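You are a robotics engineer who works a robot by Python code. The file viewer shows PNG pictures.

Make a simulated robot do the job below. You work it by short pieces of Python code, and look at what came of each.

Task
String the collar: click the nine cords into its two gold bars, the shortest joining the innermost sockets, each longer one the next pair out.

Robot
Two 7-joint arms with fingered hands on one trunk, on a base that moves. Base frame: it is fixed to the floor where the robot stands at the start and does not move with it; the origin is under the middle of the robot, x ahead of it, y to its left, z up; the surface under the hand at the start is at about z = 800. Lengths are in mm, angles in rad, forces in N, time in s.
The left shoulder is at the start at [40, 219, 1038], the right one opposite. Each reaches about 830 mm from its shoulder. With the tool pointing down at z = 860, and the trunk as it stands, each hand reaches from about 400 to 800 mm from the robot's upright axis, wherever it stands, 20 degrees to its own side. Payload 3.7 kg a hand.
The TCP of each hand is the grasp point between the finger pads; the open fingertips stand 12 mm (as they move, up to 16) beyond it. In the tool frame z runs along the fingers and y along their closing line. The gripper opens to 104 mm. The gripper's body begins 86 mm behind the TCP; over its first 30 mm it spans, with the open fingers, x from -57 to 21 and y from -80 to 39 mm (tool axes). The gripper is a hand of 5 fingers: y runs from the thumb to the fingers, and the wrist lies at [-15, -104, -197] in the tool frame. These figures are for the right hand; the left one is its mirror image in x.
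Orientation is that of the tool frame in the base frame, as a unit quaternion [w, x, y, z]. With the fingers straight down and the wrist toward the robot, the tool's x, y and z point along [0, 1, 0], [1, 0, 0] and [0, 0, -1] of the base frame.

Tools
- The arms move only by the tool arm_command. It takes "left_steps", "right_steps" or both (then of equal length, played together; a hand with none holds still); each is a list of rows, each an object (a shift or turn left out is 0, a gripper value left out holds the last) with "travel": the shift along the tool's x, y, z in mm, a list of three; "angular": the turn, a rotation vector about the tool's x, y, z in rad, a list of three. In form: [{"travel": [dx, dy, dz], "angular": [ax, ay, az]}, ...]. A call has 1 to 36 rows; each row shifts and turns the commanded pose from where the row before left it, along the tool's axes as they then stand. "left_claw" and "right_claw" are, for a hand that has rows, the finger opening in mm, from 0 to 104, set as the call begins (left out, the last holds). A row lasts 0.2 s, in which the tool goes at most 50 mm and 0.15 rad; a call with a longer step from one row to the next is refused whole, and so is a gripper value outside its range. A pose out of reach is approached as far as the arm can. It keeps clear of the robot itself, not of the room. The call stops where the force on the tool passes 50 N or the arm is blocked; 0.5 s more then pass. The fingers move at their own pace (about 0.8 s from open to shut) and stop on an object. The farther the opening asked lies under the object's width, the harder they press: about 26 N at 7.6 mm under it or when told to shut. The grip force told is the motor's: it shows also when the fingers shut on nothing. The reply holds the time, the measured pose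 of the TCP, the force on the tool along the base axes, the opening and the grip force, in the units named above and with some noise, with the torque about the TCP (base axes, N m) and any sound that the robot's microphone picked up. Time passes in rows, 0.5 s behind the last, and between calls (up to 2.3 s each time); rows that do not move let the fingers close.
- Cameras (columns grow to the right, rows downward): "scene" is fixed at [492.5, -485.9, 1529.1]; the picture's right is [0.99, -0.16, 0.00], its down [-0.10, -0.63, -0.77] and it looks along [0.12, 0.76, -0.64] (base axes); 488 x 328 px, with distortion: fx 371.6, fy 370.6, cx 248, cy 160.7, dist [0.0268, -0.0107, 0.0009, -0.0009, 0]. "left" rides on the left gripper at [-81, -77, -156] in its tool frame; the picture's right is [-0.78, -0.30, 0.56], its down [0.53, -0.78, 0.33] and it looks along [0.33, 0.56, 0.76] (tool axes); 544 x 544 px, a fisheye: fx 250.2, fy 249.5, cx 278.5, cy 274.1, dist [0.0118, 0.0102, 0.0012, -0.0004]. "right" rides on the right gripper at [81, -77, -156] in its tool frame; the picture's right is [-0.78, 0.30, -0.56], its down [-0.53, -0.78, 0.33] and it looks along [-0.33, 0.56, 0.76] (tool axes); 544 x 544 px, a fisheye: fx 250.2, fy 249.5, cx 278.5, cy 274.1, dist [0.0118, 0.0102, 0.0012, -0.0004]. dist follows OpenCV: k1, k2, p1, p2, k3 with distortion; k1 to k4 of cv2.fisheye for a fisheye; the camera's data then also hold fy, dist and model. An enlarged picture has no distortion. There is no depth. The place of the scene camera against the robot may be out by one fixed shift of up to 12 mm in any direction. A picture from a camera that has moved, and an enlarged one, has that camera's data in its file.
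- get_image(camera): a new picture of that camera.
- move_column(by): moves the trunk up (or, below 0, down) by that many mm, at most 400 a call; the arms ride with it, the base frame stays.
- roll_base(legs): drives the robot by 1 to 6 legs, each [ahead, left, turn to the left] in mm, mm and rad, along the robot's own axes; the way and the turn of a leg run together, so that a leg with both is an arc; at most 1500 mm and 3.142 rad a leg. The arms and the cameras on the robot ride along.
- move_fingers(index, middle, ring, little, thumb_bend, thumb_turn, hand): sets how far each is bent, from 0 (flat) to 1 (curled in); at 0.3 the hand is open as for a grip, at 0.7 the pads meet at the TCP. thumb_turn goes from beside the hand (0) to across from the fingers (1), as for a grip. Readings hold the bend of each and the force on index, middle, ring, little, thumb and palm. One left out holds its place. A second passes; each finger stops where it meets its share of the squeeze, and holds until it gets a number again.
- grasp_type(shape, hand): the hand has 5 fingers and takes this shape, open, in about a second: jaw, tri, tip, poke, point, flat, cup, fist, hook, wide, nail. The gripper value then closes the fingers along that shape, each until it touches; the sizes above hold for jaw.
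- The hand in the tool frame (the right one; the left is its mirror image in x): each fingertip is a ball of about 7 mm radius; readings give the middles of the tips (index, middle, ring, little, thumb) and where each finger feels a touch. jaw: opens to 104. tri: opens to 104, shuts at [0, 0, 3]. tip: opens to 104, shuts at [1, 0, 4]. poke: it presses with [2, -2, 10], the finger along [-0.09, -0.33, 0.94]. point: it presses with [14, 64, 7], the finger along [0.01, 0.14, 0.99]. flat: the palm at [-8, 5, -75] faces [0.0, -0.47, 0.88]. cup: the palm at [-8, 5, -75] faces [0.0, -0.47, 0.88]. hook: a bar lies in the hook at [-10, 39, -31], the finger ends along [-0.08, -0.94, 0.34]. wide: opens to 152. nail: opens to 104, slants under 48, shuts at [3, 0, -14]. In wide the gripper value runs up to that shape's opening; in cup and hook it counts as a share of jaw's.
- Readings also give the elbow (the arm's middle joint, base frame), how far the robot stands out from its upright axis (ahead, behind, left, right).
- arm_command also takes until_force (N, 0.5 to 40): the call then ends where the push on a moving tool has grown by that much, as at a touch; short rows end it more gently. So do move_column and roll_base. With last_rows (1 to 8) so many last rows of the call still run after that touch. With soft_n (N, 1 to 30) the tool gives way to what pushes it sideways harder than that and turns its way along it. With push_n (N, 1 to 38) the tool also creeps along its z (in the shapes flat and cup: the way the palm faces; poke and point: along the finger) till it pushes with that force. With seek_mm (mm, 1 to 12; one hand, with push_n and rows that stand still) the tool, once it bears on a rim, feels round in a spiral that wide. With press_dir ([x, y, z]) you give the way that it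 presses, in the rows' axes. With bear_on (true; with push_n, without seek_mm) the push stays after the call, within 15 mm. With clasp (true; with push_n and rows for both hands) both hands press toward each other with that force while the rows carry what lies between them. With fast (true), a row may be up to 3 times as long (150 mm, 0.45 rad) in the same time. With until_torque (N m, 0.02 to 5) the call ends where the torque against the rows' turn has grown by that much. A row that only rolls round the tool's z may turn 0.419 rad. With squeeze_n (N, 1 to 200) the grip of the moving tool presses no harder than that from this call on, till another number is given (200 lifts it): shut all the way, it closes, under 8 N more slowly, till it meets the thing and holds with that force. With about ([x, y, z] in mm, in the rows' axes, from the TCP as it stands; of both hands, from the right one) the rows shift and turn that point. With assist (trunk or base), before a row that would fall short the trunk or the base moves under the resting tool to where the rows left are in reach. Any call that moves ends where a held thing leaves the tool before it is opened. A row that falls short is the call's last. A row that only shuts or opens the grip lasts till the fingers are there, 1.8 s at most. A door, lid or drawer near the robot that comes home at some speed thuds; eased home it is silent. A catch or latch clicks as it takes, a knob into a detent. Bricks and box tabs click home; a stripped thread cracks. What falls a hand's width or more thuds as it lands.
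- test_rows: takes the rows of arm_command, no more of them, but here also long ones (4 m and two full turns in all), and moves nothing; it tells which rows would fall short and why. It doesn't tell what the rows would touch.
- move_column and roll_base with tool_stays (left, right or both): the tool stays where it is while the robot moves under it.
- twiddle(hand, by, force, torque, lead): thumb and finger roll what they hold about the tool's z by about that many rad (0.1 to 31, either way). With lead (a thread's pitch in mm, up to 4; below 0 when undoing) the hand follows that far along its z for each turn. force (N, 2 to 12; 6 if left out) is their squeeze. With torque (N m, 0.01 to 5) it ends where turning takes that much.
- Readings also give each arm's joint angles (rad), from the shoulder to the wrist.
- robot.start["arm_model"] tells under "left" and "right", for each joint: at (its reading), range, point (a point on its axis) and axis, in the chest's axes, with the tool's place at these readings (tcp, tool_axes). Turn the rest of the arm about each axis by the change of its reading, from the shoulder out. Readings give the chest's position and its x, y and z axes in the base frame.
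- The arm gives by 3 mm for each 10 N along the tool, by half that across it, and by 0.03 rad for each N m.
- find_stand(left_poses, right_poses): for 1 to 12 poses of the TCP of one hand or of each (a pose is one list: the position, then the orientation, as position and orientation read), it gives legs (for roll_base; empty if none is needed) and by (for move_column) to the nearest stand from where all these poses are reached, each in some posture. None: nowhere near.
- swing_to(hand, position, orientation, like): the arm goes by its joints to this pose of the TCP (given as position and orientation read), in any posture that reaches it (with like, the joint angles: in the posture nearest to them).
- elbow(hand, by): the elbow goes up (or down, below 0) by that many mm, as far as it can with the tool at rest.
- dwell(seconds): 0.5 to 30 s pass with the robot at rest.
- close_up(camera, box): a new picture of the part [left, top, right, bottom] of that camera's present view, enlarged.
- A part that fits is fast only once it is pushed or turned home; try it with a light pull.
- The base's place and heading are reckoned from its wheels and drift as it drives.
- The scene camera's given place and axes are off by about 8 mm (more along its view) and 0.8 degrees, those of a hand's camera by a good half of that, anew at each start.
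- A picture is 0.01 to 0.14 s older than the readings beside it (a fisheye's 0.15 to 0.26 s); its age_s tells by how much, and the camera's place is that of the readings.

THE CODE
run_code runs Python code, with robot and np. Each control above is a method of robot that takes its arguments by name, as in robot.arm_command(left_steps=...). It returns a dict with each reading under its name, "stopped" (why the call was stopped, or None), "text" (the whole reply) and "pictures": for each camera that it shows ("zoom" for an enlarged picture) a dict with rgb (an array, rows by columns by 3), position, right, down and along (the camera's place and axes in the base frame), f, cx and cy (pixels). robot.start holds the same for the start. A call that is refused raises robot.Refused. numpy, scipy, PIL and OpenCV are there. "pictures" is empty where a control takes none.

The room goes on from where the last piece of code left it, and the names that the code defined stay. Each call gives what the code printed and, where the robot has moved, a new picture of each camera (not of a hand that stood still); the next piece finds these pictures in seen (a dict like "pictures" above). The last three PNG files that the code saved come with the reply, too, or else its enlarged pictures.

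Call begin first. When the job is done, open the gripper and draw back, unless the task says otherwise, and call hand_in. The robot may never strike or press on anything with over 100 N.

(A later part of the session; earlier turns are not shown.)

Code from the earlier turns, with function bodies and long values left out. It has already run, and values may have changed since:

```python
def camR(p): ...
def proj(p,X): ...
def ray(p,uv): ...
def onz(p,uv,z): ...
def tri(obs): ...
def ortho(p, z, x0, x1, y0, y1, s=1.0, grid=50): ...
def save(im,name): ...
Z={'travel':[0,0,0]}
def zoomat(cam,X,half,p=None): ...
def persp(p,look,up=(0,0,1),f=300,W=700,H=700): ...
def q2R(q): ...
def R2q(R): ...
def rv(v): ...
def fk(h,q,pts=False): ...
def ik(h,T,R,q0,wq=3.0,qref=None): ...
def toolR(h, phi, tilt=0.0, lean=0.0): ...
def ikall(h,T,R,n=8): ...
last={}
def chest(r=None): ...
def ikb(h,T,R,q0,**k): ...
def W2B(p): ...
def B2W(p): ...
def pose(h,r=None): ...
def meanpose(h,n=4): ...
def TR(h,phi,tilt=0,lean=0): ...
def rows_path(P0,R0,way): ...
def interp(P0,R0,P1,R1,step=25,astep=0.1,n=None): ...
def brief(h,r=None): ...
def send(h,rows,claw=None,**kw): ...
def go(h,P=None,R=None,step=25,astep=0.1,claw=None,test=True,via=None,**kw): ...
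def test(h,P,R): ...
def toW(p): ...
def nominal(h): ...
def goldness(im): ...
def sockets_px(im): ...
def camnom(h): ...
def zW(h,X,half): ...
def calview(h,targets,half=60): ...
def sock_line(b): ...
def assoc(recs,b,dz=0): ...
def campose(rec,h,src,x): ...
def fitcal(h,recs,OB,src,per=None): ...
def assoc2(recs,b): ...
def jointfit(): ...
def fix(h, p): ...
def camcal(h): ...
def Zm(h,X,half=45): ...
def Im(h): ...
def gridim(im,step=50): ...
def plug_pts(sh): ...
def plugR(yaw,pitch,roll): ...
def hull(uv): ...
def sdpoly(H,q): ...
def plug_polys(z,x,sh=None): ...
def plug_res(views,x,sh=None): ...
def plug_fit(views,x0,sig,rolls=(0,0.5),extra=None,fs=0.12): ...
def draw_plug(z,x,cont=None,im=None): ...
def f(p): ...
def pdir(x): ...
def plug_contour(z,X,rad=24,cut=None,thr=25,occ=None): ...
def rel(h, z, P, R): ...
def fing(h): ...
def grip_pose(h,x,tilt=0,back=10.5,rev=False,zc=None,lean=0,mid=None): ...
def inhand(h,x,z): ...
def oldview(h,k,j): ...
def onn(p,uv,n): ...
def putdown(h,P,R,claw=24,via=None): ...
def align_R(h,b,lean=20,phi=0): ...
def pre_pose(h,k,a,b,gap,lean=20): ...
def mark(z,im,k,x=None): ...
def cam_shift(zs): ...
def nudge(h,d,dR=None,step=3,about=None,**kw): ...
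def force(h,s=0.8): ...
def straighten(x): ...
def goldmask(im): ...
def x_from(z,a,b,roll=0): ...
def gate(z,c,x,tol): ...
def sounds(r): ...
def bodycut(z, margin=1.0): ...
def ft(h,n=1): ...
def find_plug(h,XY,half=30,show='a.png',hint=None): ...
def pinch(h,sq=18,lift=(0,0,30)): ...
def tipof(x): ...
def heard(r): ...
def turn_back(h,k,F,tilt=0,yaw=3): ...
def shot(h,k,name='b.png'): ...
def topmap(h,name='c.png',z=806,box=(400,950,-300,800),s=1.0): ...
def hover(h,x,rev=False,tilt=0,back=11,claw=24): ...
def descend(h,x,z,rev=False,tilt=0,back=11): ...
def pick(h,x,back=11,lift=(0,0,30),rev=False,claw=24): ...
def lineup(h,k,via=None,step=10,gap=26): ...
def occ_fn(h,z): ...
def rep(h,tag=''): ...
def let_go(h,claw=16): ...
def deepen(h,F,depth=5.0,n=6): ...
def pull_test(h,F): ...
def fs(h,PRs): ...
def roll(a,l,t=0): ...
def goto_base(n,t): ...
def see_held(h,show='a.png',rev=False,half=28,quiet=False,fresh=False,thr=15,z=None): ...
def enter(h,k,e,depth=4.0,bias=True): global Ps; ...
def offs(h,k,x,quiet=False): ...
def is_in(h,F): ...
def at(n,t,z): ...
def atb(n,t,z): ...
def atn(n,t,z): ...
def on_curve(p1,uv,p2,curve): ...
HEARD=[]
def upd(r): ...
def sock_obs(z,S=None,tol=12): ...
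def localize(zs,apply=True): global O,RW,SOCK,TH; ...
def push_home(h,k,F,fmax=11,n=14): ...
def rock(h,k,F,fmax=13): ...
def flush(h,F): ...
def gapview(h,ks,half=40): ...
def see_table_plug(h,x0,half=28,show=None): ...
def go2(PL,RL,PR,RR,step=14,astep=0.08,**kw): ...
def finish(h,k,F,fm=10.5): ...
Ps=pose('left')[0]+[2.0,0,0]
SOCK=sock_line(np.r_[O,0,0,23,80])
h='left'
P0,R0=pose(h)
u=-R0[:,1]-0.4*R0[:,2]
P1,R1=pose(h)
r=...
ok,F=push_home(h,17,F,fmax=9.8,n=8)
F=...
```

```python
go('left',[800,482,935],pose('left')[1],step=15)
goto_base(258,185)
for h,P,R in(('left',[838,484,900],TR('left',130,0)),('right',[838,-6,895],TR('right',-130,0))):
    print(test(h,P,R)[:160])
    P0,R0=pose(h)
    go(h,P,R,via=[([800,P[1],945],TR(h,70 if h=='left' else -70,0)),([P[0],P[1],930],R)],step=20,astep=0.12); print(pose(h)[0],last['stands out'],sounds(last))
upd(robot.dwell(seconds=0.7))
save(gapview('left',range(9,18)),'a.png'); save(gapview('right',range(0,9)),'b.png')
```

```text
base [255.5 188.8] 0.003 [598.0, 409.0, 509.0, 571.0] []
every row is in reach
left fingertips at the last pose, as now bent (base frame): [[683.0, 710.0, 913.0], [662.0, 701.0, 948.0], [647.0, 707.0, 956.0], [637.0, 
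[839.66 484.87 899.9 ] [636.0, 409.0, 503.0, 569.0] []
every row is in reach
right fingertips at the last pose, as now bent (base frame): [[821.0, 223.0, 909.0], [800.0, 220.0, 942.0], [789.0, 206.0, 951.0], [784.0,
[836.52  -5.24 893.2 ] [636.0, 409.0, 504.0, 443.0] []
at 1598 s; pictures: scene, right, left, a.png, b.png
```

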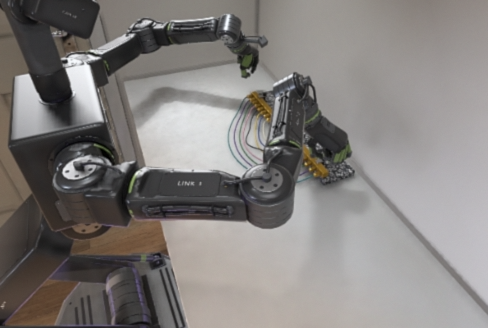

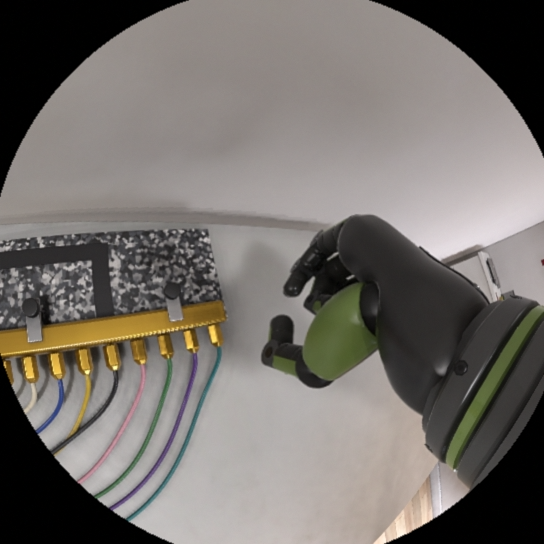

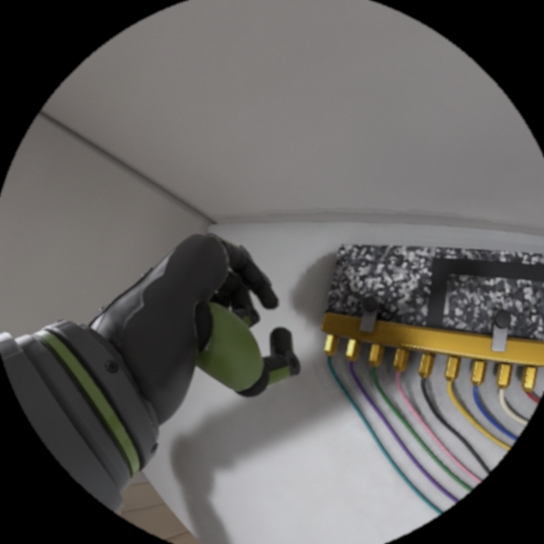

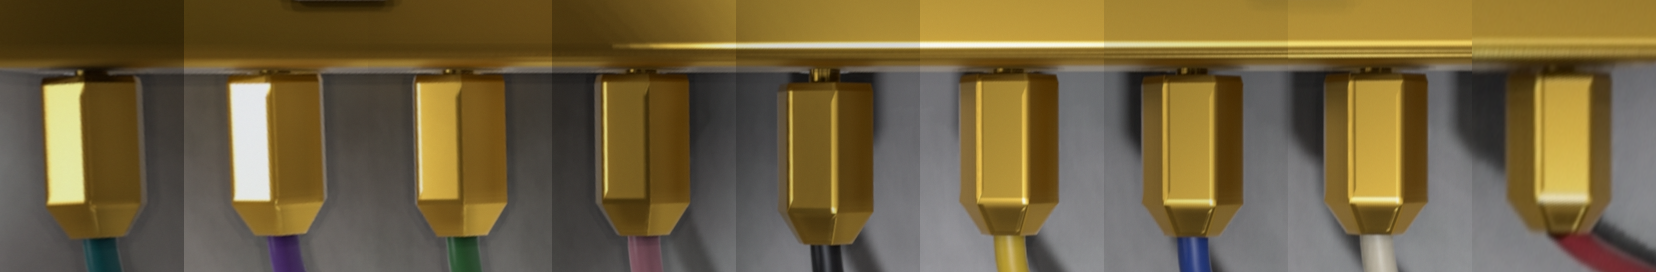

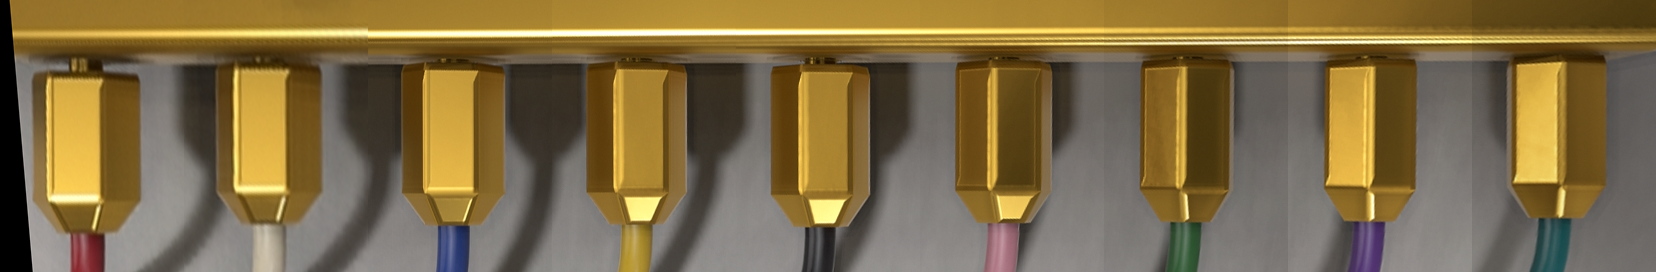

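```python
print(Zm('right',SOCK[4],20)['position'],Zm('left',SOCK[13],20)['position'])
go('right',[838,75,895],TR('right',-130,0),step=15); upd(robot.dwell(seconds=0.7))
save(gapview('right',range(4,11)),'b.png')
print(Zm('right',SOCK[4],20)['position'])
go('right',[838,-6,895],TR('right',-130,0),step=15)
go('left',[838,410,900],TR('left',130,0),step=15); upd(robot.dwell(seconds=0.7))
save(gapview('left',range(7,14)),'a.png')
```

```text
[ 824.46  106.12 1044.43] [ 829.63  372.55 1059.92]
[ 827.18  185.9  1046.41]
at 1604 s; pictures: scene, left, b.png, a.png
```

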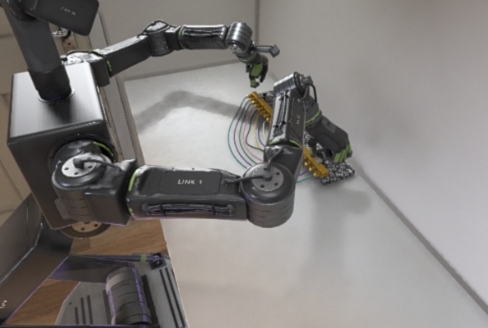

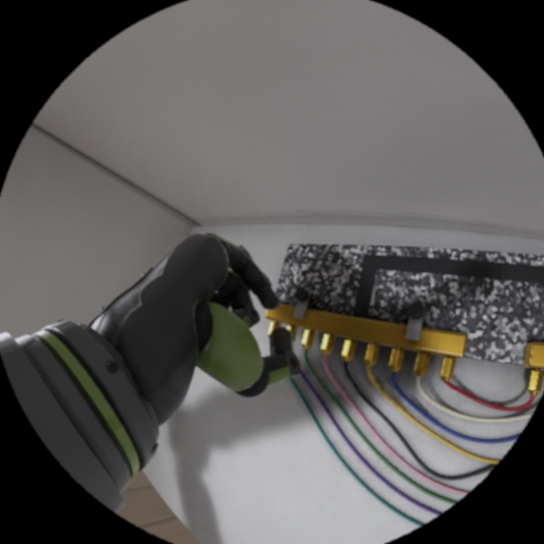

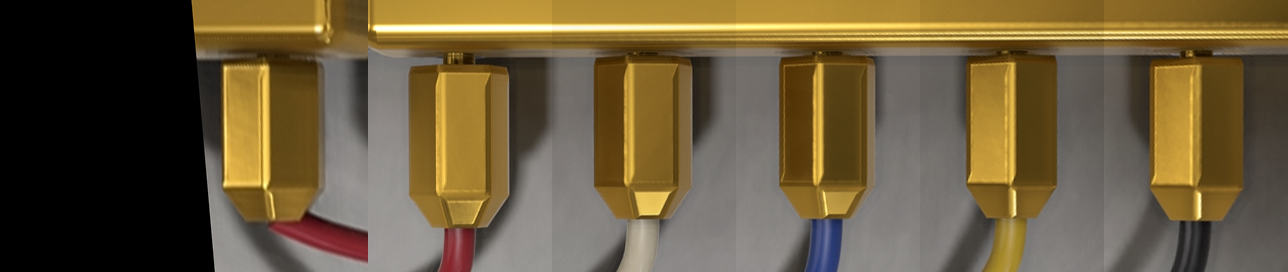

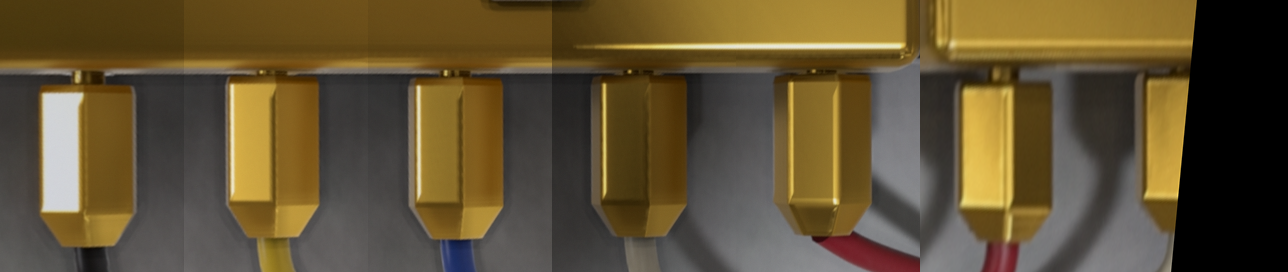

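```python
go('left',[790,490,945],TR('left',60,0),via=[([838,470,935],TR('left',130,0))],step=20,astep=0.12); print(last['stands out'])
def astride(h,k,lean=0,back=29,dt=0):
    global Ps
    sg=1 if h=='right' else -1
    R=TR(h,-3*sg,0,lean*sg); P=SOCK[k]+[-back,dt,0]-R@np.array([3.5*sg,-0.5,-9.8])
    P0,R0=pose(h); v=[([P0[0],P0[1],max(P0[2],875)],R0)] if P0[2]<870 else []
    r=go(h,P+[0,0,22],R,via=v+[(P+[0,0,55],R)],step=16,astep=0.12,claw=8)
    if r['stopped'] or sounds(r): print('!!',sounds(r))
    upd(robot.dwell(seconds=0.5)); z0=Zm(h,SOCK[k]-[20,0,-6],30)
    r=go(h,P,R,step=2.5,until_force=2); Ps=P.copy(); F=rep(h,'  down '+str(bool(r['stopped']))); print('  ',(pose(h)[0]-P).round(1),fing(h))
    z1=Zm(h,SOCK[k]-[20,0,-6],30); save(np.hstack([z0['rgb'],z1['rgb']]),'a.png'); return F
go('right',[800,20,940],TR('right',-50,0),via=[([838,-6,935],TR('right',-130,0))],step=20,astep=0.12)
F=astride('right',8,dt=0.8)
```

```text
[632.0, 405.0, 563.0, 442.0]
  down False d=0.9 F=[ 0.1  0.  -0. ] Tz=-0.01 i/t=0.0/0.0
   [0.9 0.3 0.6] w=8.0 g=0.1 ff=[0.0, 0.0, 0.0, 0.0, 0.0, 0.0] tips=[2.7, 10.6, -14.6],[2.0, -11.7, -14.8] touch=None
at 1619 s; pictures: scene, right, left, a.png
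```

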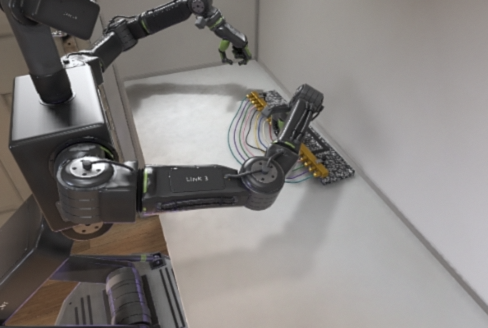

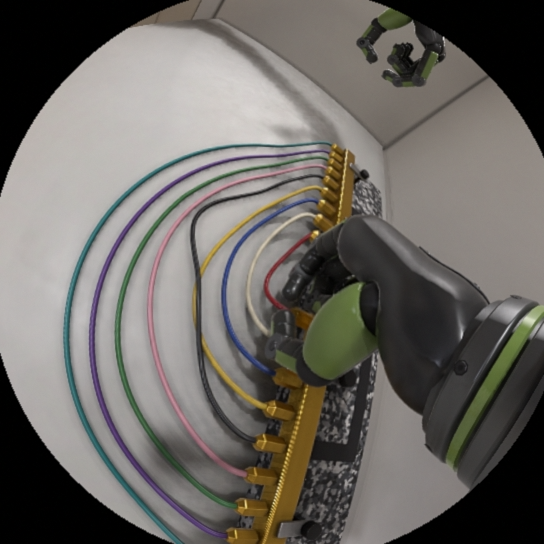

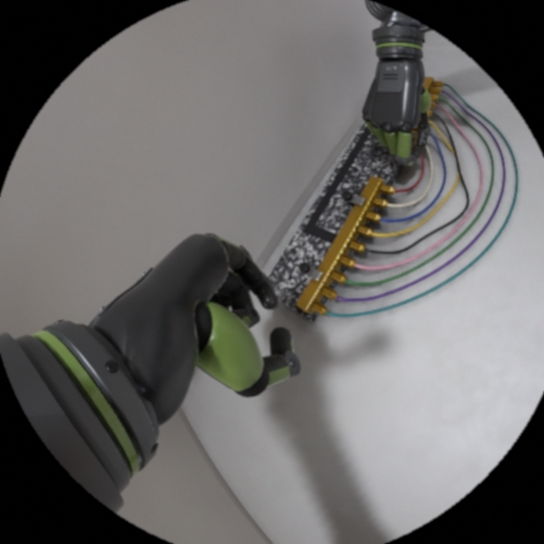

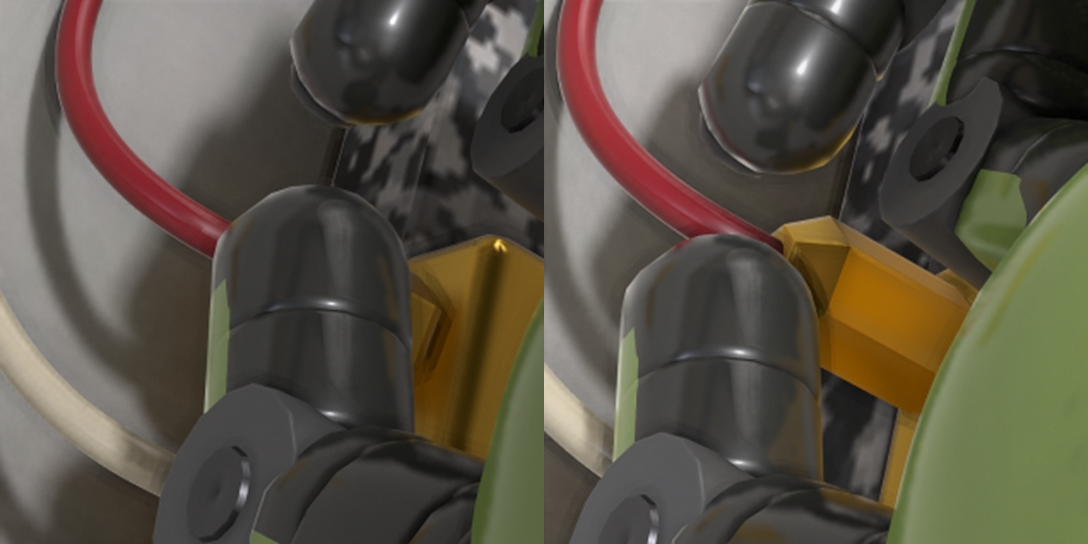

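```python
def press(h,k,fm=10,sq=14):
    n0=len(HEARD)
    r=nudge(h,[8,0,0],step=1.0,until_force=1.5); F=rep(h,'  touch '+str(bool(r['stopped']))); print('  ',fing(h))
    for s_ in (6,sq): r=send(h,[Z]*4,claw=0,squeeze_n=s_)
    F=rep(h,'  pinch'); print('  ',fing(h))
    for i in range(8):
        if F[0]<-fm+1: break
        nudge(h,[1.2 if F[0]>-5 else 0.8,0.12*F[1],0.12*F[2]]); F=rep(h,'  press')
    print('  ',fing(h),HEARD[n0:])
    z=Zm(h,SOCK[k]-[15,0,-4],26); save(z['rgb'],'b.png'); return F
F=press('right',8)
```

```text
touch True d=6.9 F=[-1.1  0.5  1.4] Tz=-0.02 i/t=0.0/2.1
   w=8.8 g=0.0 ff=[0.0, 0.1, 0.0, 0.0, 2.1, 0.0] tips=[2.7, 10.6, -14.6],[2.0, -11.7, -14.8] touch=[None, None, None, None, [-2.4, -22.6, -11.8]]
  pinch d=8.1 F=[-3.5 -1.5  1.3] Tz=-0.01 i/t=0.1/0.0
   w=0.0 g=14.3 ff=[0.1, 0.0, 0.0, 0.0, 0.0, 0.0] tips=[6.0, 2.1, -14.1],[3.5, -5.4, -14.7] touch=None
  press d=8.2 F=[-6.  -2.1  0.6] Tz=-0.01 i/t=0.0/0.0
  press d=8.3 F=[-8.8 -1.8  0.9] Tz=-0.01 i/t=0.0/0.1
  press d=6.4 F=[-11.1  -2.3   0.8] Tz=0.01 i/t=0.0/0.0
   w=0.0 g=13.8 ff=[0.0, 0.0, 0.0, 0.0, 0.0, 0.0] tips=[5.5, 3.0, -14.3],[3.5, -5.4, -14.7] touch=None []
at 1631 s; pictures: scene, right, b.png
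```

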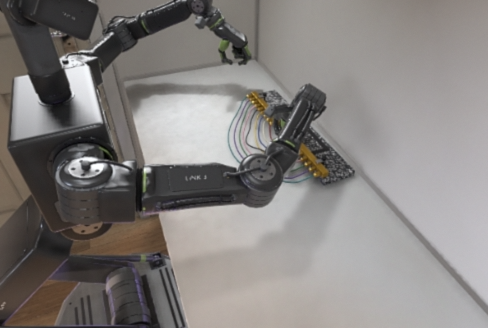

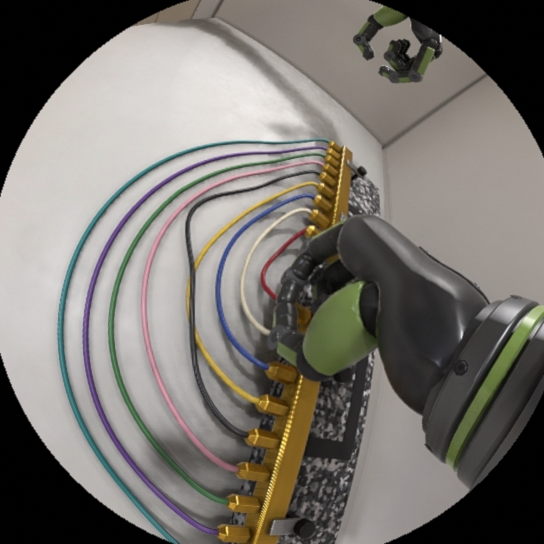

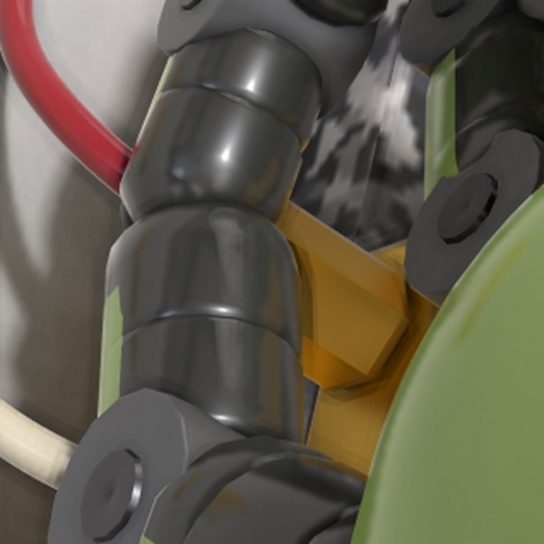

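```python
def unpress(h):
    F=rep(h); nudge(h,[min(0,0.3*F[0]),0,0],step=1)
    P0,R0=pose(h); d=np.array([-1.,0,0])
    r=send(h,rows_path(P0,R0,[(P0+d*s,R0) for s in(0,1,2,3,4,4)]),claw=9); print('  open',heard(r),fing(h))
    r=nudge(h,[-3,0,25],step=4,until_force=3); print('  up',sounds(r),r['stopped'])
    assert not r['stopped']
    nudge(h,[-10,0,35],step=12)
unpress('right')
go('right',[838,75,897],TR('right',-130,0),via=[([810,120,925],TR('right',-60,0)),([838,75,920],TR('right',-130,0))],step=20,astep=0.12); upd(robot.dwell(seconds=0.7))
save(gapview('right',range(3,10)),'b.png')
```

```text
d=6.5 F=[-10.7  -2.3   1. ] Tz=0.01 i/t=0.1/0.0
  open [] w=9.9 g=0.0 ff=[0.1, 0.1, 0.1, 0.0, 0.0, 0.1] tips=[3.1, 11.5, -13.4],[1.6, -12.7, -14.4] touch=None
  up [] None
at 1644 s; pictures: scene, right, b.png
```

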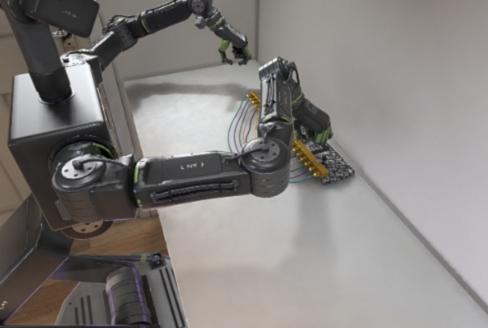

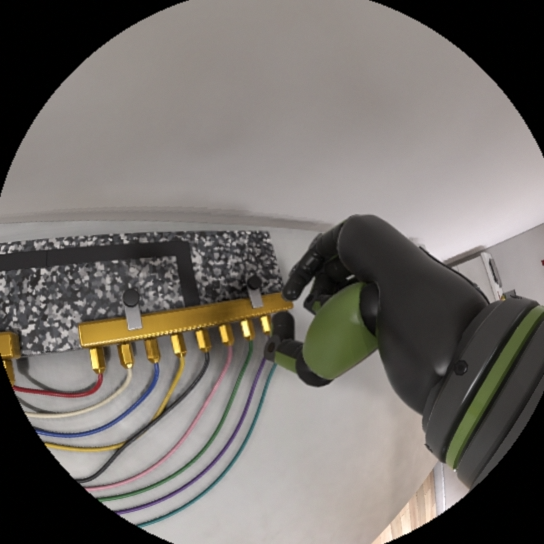

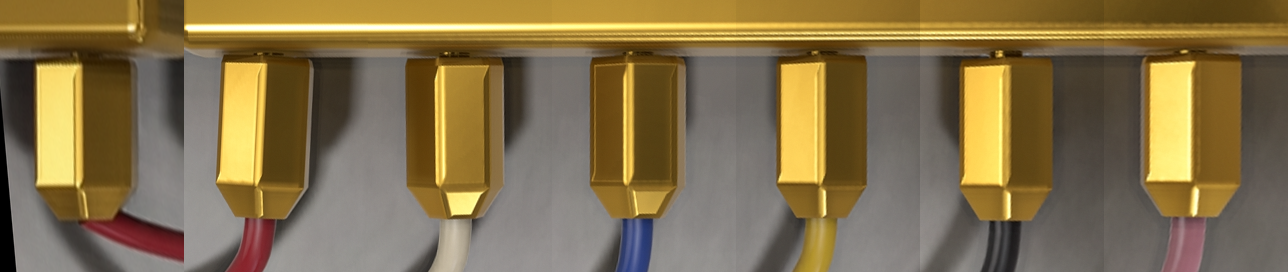

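```python
go('right',[805,90,925],TR('right',-50,0),via=[([838,75,920],TR('right',-130,0))],step=20,astep=0.12)
F=astride('right',4,dt=0.8)
assert np.abs(F).max()<1.5
F=press('right',4,fm=9.5)
unpress('right')
go('right',[765,-60,935],TR('right',-30,5),step=20)
F=astride('left',13,dt=0.2); print(last['stands out'])
```

```text
down False d=0.4 F=[0.  0.3 0. ] Tz=0.00 i/t=0.0/0.0
   [ 0.4 -0.3  1.8] w=9.4 g=0.0 ff=[0.0, 0.0, 0.0, 0.1, 0.0, 0.0] tips=[3.1, 11.5, -13.4],[1.4, -12.3, -14.7] touch=None
  touch True d=5.0 F=[-0.2  0.6  0.7] Tz=-0.01 i/t=0.7/0.4
   w=9.0 g=0.0 ff=[0.7, 0.0, 0.1, 0.0, 0.4, 0.1] tips=[2.8, 12.0, -14.1],[2.4, -12.9, -15.1] touch=[[-1.5, 24.8, -10.8], None, None, None, [-3.0, -22.2, -11.0]]
  pinch d=4.8 F=[-1.4  0.3  1.5] Tz=0.03 i/t=2.3/0.4
   w=0.0 g=4.8 ff=[2.3, 0.0, 0.0, 0.0, 0.4, 0.1] tips=[3.9, 4.6, -12.9],[1.6, -7.2, -14.9] touch=[[-3.0, 24.5, -15.3], None, None, None, [-1.4, -2.7, -10.2]]
  press d=5.1 F=[-5.1 -0.2  1.3] Tz=0.04 i/t=2.1/2.9
  press d=5.2 F=[-6.  -0.4  1.2] Tz=0.01 i/t=2.3/3.5
  press d=5.5 F=[-7.6 -0.2  1.4] Tz=0.04 i/t=3.1/4.5
  press d=5.2 F=[-7.9 -0.6  1.3] Tz=0.03 i/t=3.2/4.4
  press d=5.2 F=[-8.6 -1.1  1.5] Tz=0.05 i/t=3.4/5.2
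   w=0.0 g=5.0 ff=[3.4, 0.0, 0.1, 0.1, 5.2, 0.1] tips=[3.9, 4.6, -12.9],[2.8, -8.4, -15.3] touch=[[-1.9, 23.4, -14.8], None, None, None, [-0.6, -4.0, -7.5]] []
 d=5.2 F=[-8.9 -0.8  1.5] Tz=0.02 i/t=3.3/5.2
  open [] w=10.6 g=0.0 ff=[0.0, 0.0, 0.1, 0.1, 0.1, 0.0] tips=[3.5, 12.0, -13.9],[3.8, -13.0, -14.3] touch=None
  up [] None
  down False d=-0.1 F=[-0.3  0.3  0.2] Tz=-0.02 i/t=0.0/0.1
   [-0.1 -0.3  0.1] w=8.5 g=0.0 ff=[0.0, 0.0, 0.1, 0.1, 0.1, 0.1] tips=[-3.5, 10.9, -14.5],[-1.3, -12.2, -15.1] touch=None
[625.0, 409.0, 469.0, 556.0]
at 1684 s; pictures: scene, right, left, b.png, a.png
```

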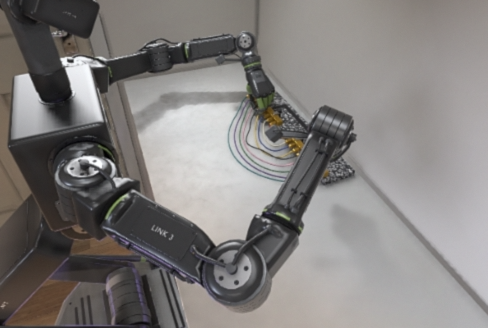

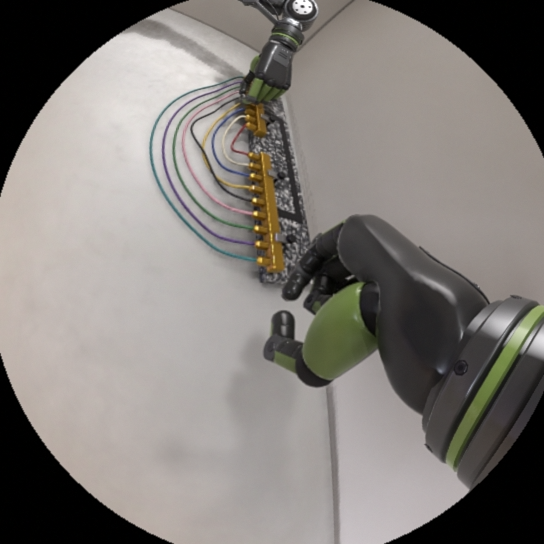

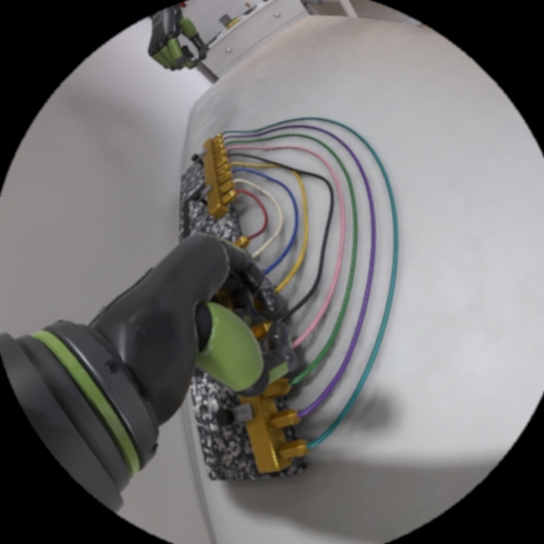

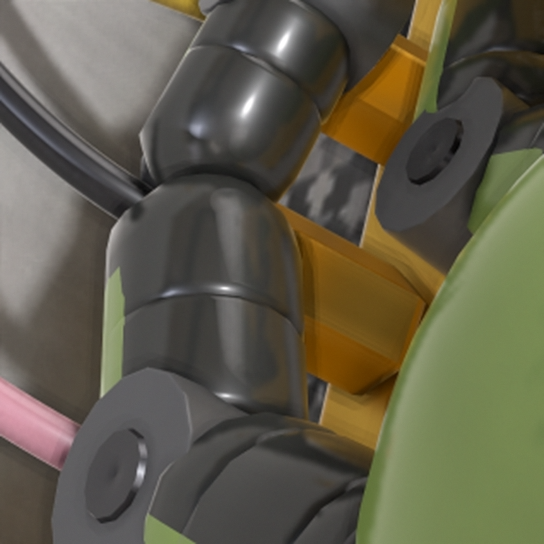

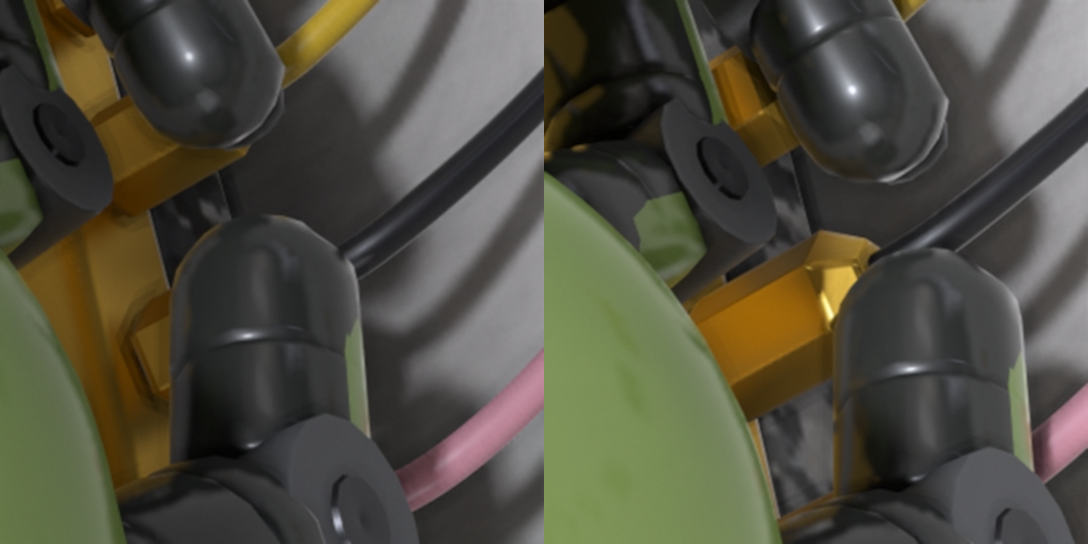

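```python
def press(h,k,fm=10,sq=12,adv=3):
    n0=len(HEARD)
    r=nudge(h,[adv,0,0],step=1.0,until_force=1.5); F=rep(h,'  touch '+str(bool(r['stopped']))); print('  ',fing(h))
    for s_ in (6,sq): r=send(h,[Z]*4,claw=0,squeeze_n=s_)
    F=rep(h,'  pinch'); print('  ',fing(h))
    for i in range(10):
        if F[0]<-fm+1: break
        nudge(h,[1.2 if F[0]>-5 else 0.8,0.12*F[1],0.12*F[2]]); F=rep(h,'  press')
    print('  ',fing(h),HEARD[n0:])
    z=Zm(h,SOCK[k]-[15,0,-4],26); save(z['rgb'],'b.png'); return F
F=press('left',13,fm=11.5)
```

```text
touch False d=2.2 F=[-0.5  0.1  0.8] Tz=-0.03 i/t=0.9/0.0
   w=8.5 g=0.0 ff=[0.9, 0.0, 0.1, 0.0, 0.0, 0.0] tips=[-2.6, 11.2, -12.4],[-1.3, -12.2, -15.1] touch=[[1.5, 24.0, -10.2], None, None, None, None]
  pinch d=2.4 F=[0.3 0.1 0.3] Tz=0.00 i/t=0.0/0.3
   w=0.1 g=5.1 ff=[0.0, 0.0, 0.0, 0.0, 0.3, 0.0] tips=[-4.4, 4.8, -13.4],[-3.3, -7.2, -14.8] touch=[None, None, None, None, [0.9, -3.6, -10.7]]
  press d=3.7 F=[-2.4  0.7  0.5] Tz=-0.01 i/t=0.6/1.7
  press d=4.6 F=[-6.2  0.5  1. ] Tz=0.01 i/t=1.3/3.9
  press d=5.0 F=[-6.6  0.7  0.6] Tz=0.03 i/t=1.3/4.7
  press d=4.7 F=[-7.2  0.6  0.4] Tz=-0.01 i/t=1.6/4.4
  press d=5.9 F=[-7.5  0.6  1.1] Tz=-0.02 i/t=2.2/4.8
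  press d=5.9 F=[-7.5  1.3  1. ] Tz=-0.01 i/t=2.0/4.8
  press d=7.6 F=[-8.9  0.7  1.3] Tz=-0.03 i/t=3.0/5.5
  press d=7.7 F=[-10.7   0.4   0.8] Tz=-0.01 i/t=4.6/5.7
   w=0.1 g=4.6 ff=[4.6, 0.1, 0.0, 0.1, 5.7, 0.0] tips=[-5.1, 4.3, -14.4],[-3.3, -7.2, -14.8] touch=[[0.1, 1.8, -8.6], None, None, None, [-0.2, -4.4, -8.0]] []
at 1700 s; pictures: scene, left, b.png
```

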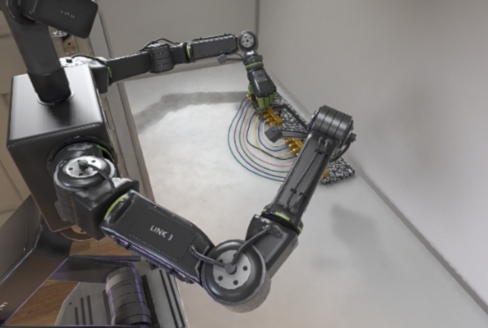

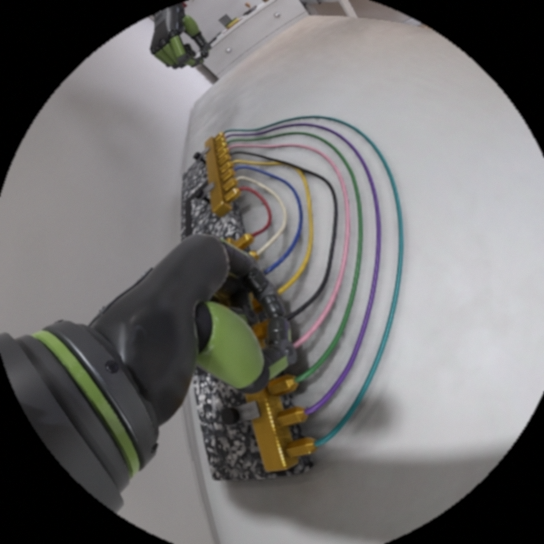

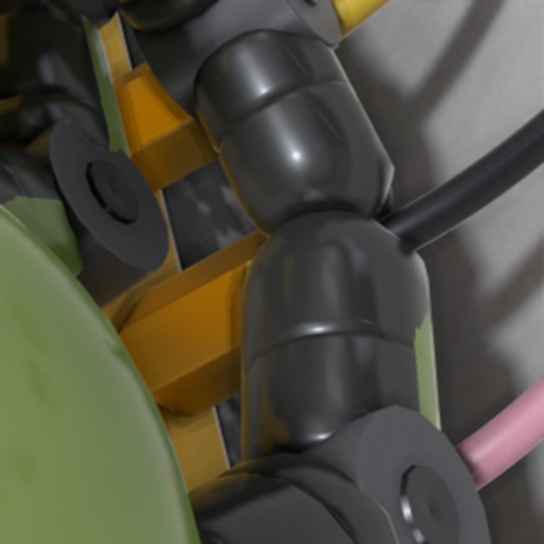

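```python
unpress('left')
for k,fm in((11,11),(17,10)):
    F=astride('left',k,dt=0.2); assert np.abs(F).max()<1.5
    F=press('left',k,fm=fm); unpress('left'); print(last['stands out'])
go('left',[838,484,900],TR('left',130,0),via=[([800,484,935],TR('left',60,0)),([838,484,930],TR('left',130,0))],step=20,astep=0.12); upd(robot.dwell(seconds=0.7))
save(gapview('left',range(9,18)),'a.png')
```

```text
d=7.7 F=[-10.6   0.    0.7] Tz=0.01 i/t=4.4/5.7
  open [] w=9.6 g=0.1 ff=[0.0, 0.0, 0.0, 0.0, 0.0, 0.0] tips=[-3.2, 12.5, -13.3],[-2.6, -12.1, -15.9] touch=None
  up [] None
  down False d=1.4 F=[-0.4  0.3  0.5] Tz=0.00 i/t=0.0/0.0
   [ 1.4 -1.1 -0.3] w=9.3 g=0.0 ff=[0.0, 0.0, 0.0, 0.0, 0.0, 0.0] tips=[-3.4, 12.2, -14.4],[-2.8, -12.4, -15.6] touch=None
  touch False d=3.8 F=[-1.   0.4  0.8] Tz=-0.03 i/t=1.4/0.0
   w=8.7 g=0.0 ff=[1.4, 0.0, 0.0, 0.1, 0.0, 0.0] tips=[-2.5, 12.7, -12.8],[-2.8, -12.4, -15.6] touch=[[2.5, 22.4, -9.8], None, None, None, None]
  pinch d=4.2 F=[0.5 0.4 0.4] Tz=-0.01 i/t=0.0/0.3
   w=0.0 g=5.9 ff=[0.0, 0.0, 0.1, 0.1, 0.3, 0.1] tips=[-5.2, 4.7, -12.8],[-3.3, -8.4, -14.2] touch=None
  press d=3.8 F=[-2.1  0.6  0. ] Tz=0.01 i/t=0.0/0.6
  press d=4.1 F=[-4.1  0.1  0.5] Tz=-0.01 i/t=0.4/0.8
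  press d=3.7 F=[-6.6  0.2  0.9] Tz=-0.01 i/t=1.1/1.3
  press d=3.7 F=[-6.6  0.5  0.9] Tz=-0.01 i/t=1.0/1.3
  press d=4.2 F=[-8.5  0.3  0.8] Tz=-0.03 i/t=1.1/1.9
  press d=6.0 F=[-10.6   0.9   0.8] Tz=-0.02 i/t=1.4/3.4
   w=0.0 g=5.2 ff=[1.4, 0.0, 0.0, 0.0, 3.4, 0.0] tips=[-5.2, 4.7, -12.8],[-3.3, -8.4, -14.2] touch=[[0.0, 22.4, -9.6], None, None, None, [0.5, -3.9, -9.2]] []
 d=6.0 F=[-10.6   0.7   0.7] Tz=-0.02 i/t=1.3/3.3
  open [] w=10.6 g=0.1 ff=[0.1, 0.0, 0.0, 0.0, 0.1, 0.0] tips=[-2.9, 11.7, -13.5],[-3.5, -12.6, -14.5] touch=None
  up [] None
[614.0, 410.0, 459.0, 556.0]
  down False d=0.1 F=[-0.4 -0.   0.3] Tz=-0.02 i/t=0.0/0.0
   [ 0.1 -1.  -2. ] w=8.7 g=0.0 ff=[0.0, 0.1, 0.1, 0.1, 0.0, 0.1] tips=[-2.5, 12.0, -13.1],[-3.4, -12.5, -15.1] touch=None
  touch False d=1.0 F=[-1.   0.2  0.5] Tz=0.00 i/t=0.1/0.0
   w=8.7 g=0.0 ff=[0.1, 0.0, 0.0, 0.0, 0.0, 0.1] tips=[-2.5, 12.0, -13.1],[-3.4, -12.5, -15.1] touch=None
  pinch d=0.9 F=[-1.7 -0.5  0.9] Tz=-0.03 i/t=1.6/0.1
   w=0.0 g=5.3 ff=[1.6, 0.0, 0.0, 0.0, 0.1, 0.0] tips=[-4.6, 5.7, -13.0],[-1.7, -8.2, -13.7] touch=[[3.8, 22.7, -15.5], None, None, None, None]
  press d=2.0 F=[-2.2  0.2  0.2] Tz=0.01 i/t=0.1/0.0
  press d=0.8 F=[-3.3 -0.   0.1] Tz=-0.01 i/t=0.1/0.0
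  press d=2.7 F=[-6.3  0.6  0.5] Tz=0.02 i/t=0.0/0.6
  press d=2.9 F=[-7.4 -0.3  0.6] Tz=-0.02 i/t=0.5/0.7
  press d=3.2 F=[-9.4  0.3  0.9] Tz=-0.01 i/t=1.2/1.1
   w=0.0 g=12.4 ff=[1.2, 0.1, 0.1, 0.1, 1.1, 0.0] tips=[-4.3, 4.2, -12.2],[-1.7, -8.2, -13.7] touch=[[2.4, 20.9, -11.3], None, None, None, [2.6, -4.2, -12.2]] []
 d=3.2 F=[-9.5  0.2  0.8] Tz=0.01 i/t=1.1/1.1
  open [] w=10.1 g=0.1 ff=[0.1, 0.0, 0.0, 0.1, 0.0, 0.0] tips=[-3.1, 13.0, -12.6],[-1.3, -12.4, -14.9] touch=None
  up [] None
[612.0, 407.0, 503.0, 556.0]
at 1769 s; pictures: scene, left, b.png, a.png
```

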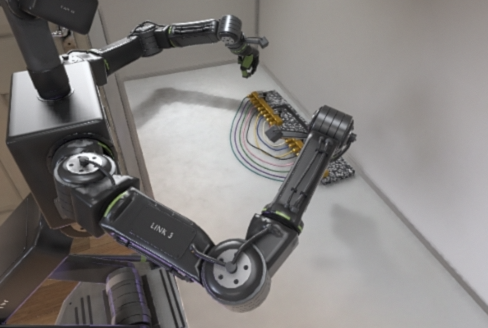

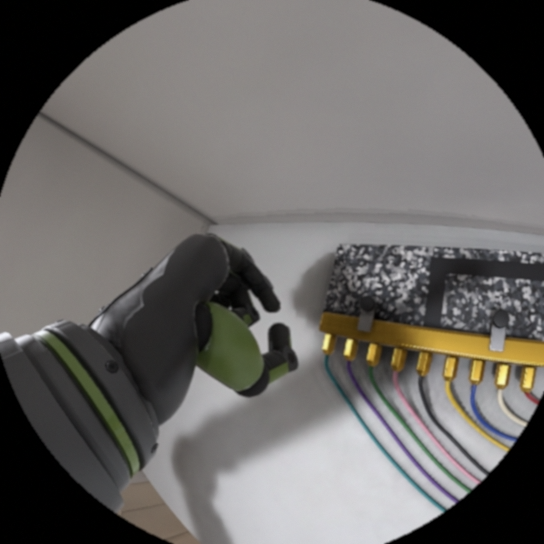

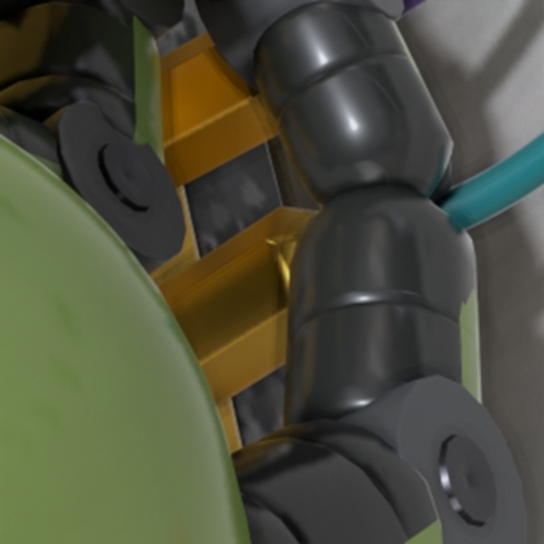

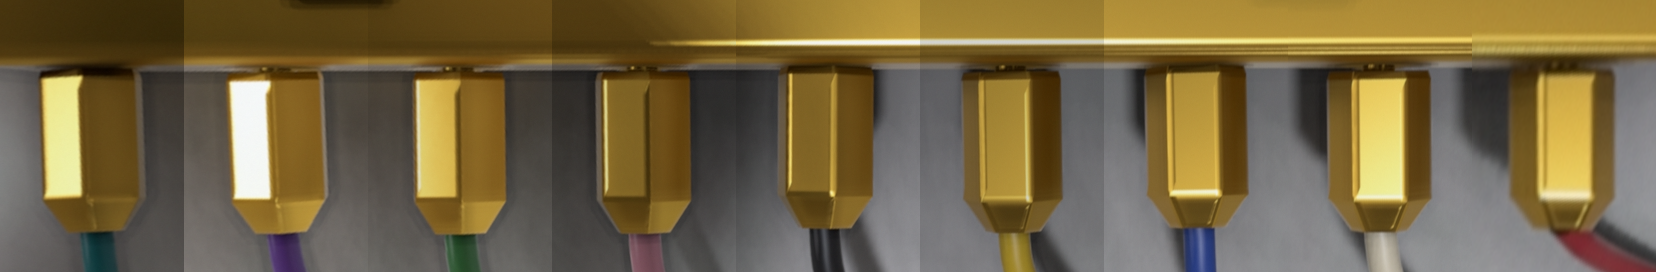

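```python
import io,contextlib
def seat(h,k,fm,dt):
    buf=io.StringIO()
    with contextlib.redirect_stdout(buf):
        F=astride(h,k,dt=dt); okk=np.abs(F).max()<1.8
        if okk: F=press(h,k,fm=fm); d=(pose(h)[0]-Ps)[0]; unpress(h)
    if not okk: print(buf.getvalue()); raise Exception('touch on the way down')
    print(k,F.round(1),round(d,1),HEARD[-1],last['stands out'])
go('left',[805,460,925],TR('left',40,0),via=[([838,484,925],TR('left',130,0))],step=20,astep=0.12)
for k,fm in((16,10),(15,10.3),(14,10.6),(12,11),(10,11)): seat('left',k,fm,0.2)
F=astride('left',9,dt=0.2)
```

```text
16 [-9.9  1.1  1.7] 3.3 (1566.9, 'heard: snap') [611.0, 407.0, 497.0, 556.0]
15 [-10.1   0.8   1.2] 5.3 (1566.9, 'heard: snap') [614.0, 407.0, 488.0, 556.0]
14 [-9.8  0.8  2.7] 6.3 (1566.9, 'heard: snap') [615.0, 408.0, 481.0, 556.0]
12 [-10.1   0.9   1.5] 7.4 (1566.9, 'heard: snap') [614.0, 408.0, 463.0, 556.0]
10 [-11.    1.2   0.8] 3.5 (1566.9, 'heard: snap') [611.0, 409.0, 445.0, 556.0]
  down False d=0.5 F=[ 0.1 -0.2  0.2] Tz=-0.00 i/t=0.0/0.0
   [ 0.5  0.2 -1.8] w=8.0 g=0.0 ff=[0.0, 0.0, 0.0, 0.0, 0.0, 0.0] tips=[-4.8, 10.7, -12.8],[-3.7, -12.4, -14.8] touch=None
at 1913 s; pictures: scene, left, b.png, a.png
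```

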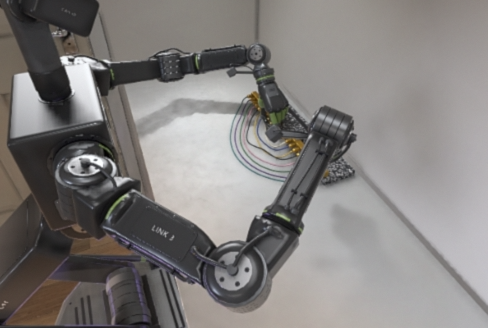

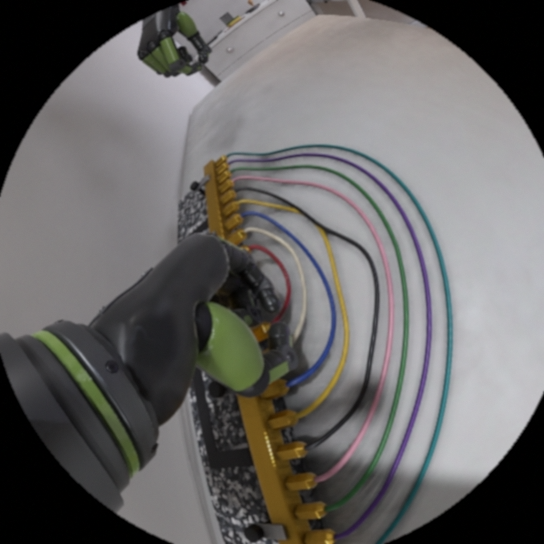

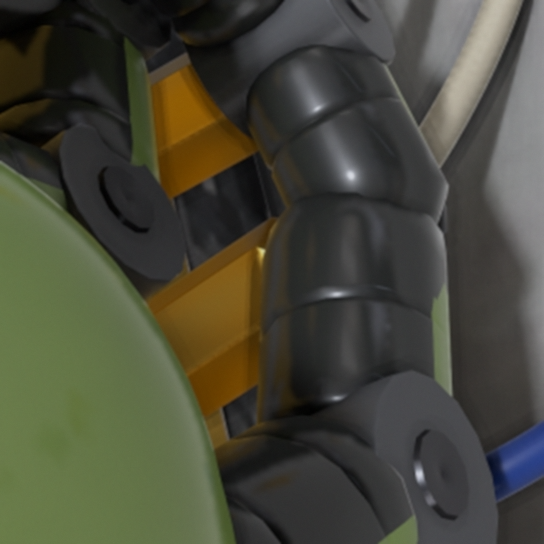

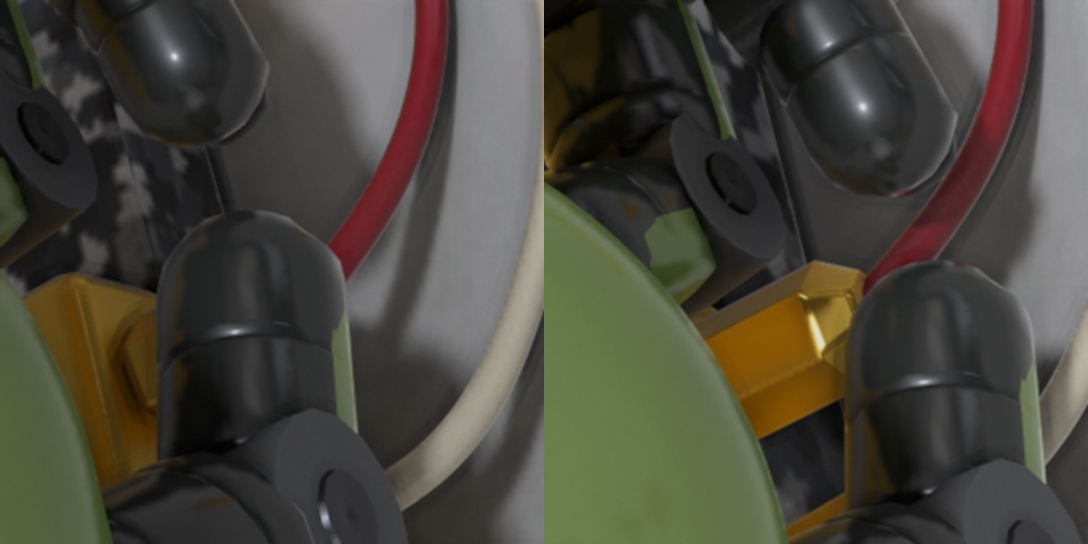

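```python
F=press('left',9,fm=11); unpress('left')
go('left',[838,470,900],TR('left',130,0),via=[([800,400,935],TR('left',60,0)),([838,470,930],TR('left',130,0))],step=20,astep=0.12); upd(robot.dwell(seconds=0.7))
save(gapview('left',range(9,18)),'a.png')
```

```text
touch False d=3.8 F=[0.1 0.1 0.1] Tz=0.01 i/t=0.0/0.0
   w=8.0 g=0.1 ff=[0.0, 0.0, 0.1, 0.0, 0.0, 0.0] tips=[-4.8, 10.7, -12.8],[-3.7, -12.4, -14.8] touch=None
  pinch d=3.5 F=[-1.2  0.1  0.9] Tz=-0.01 i/t=0.1/0.0
   w=0.0 g=11.9 ff=[0.1, 0.1, 0.0, 0.0, 0.0, 0.0] tips=[-3.4, 3.9, -12.8],[-1.8, -6.2, -15.2] touch=None
  press d=4.0 F=[-2.7 -0.   0.4] Tz=0.00 i/t=0.1/0.0
  press d=4.5 F=[-3.3  0.2  0.2] Tz=0.03 i/t=0.1/0.0
  press d=7.5 F=[-6.8  0.9  0.6] Tz=0.03 i/t=0.1/0.0
  press d=7.5 F=[-7.1  0.3  0.5] Tz=0.03 i/t=0.0/0.1
  press d=7.8 F=[-9.3  1.6  1.4] Tz=0.04 i/t=0.0/0.1
  press d=6.6 F=[-11.1   0.7   1.5] Tz=0.04 i/t=0.1/0.0
   w=0.0 g=11.6 ff=[0.1, 0.0, 0.0, 0.0, 0.0, 0.0] tips=[-4.1, 2.7, -14.1],[-3.6, -5.7, -14.7] touch=None []
 d=6.7 F=[-11.2   1.1   2.2] Tz=0.03 i/t=0.0/0.0
  open [] w=10.8 g=0.0 ff=[0.0, 0.1, 0.1, 0.1, 0.0, 0.0] tips=[-2.6, 12.2, -14.7],[-2.9, -12.8, -14.7] touch=None
  up [] None
at 1939 s; pictures: scene, left, b.png, a.png
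```

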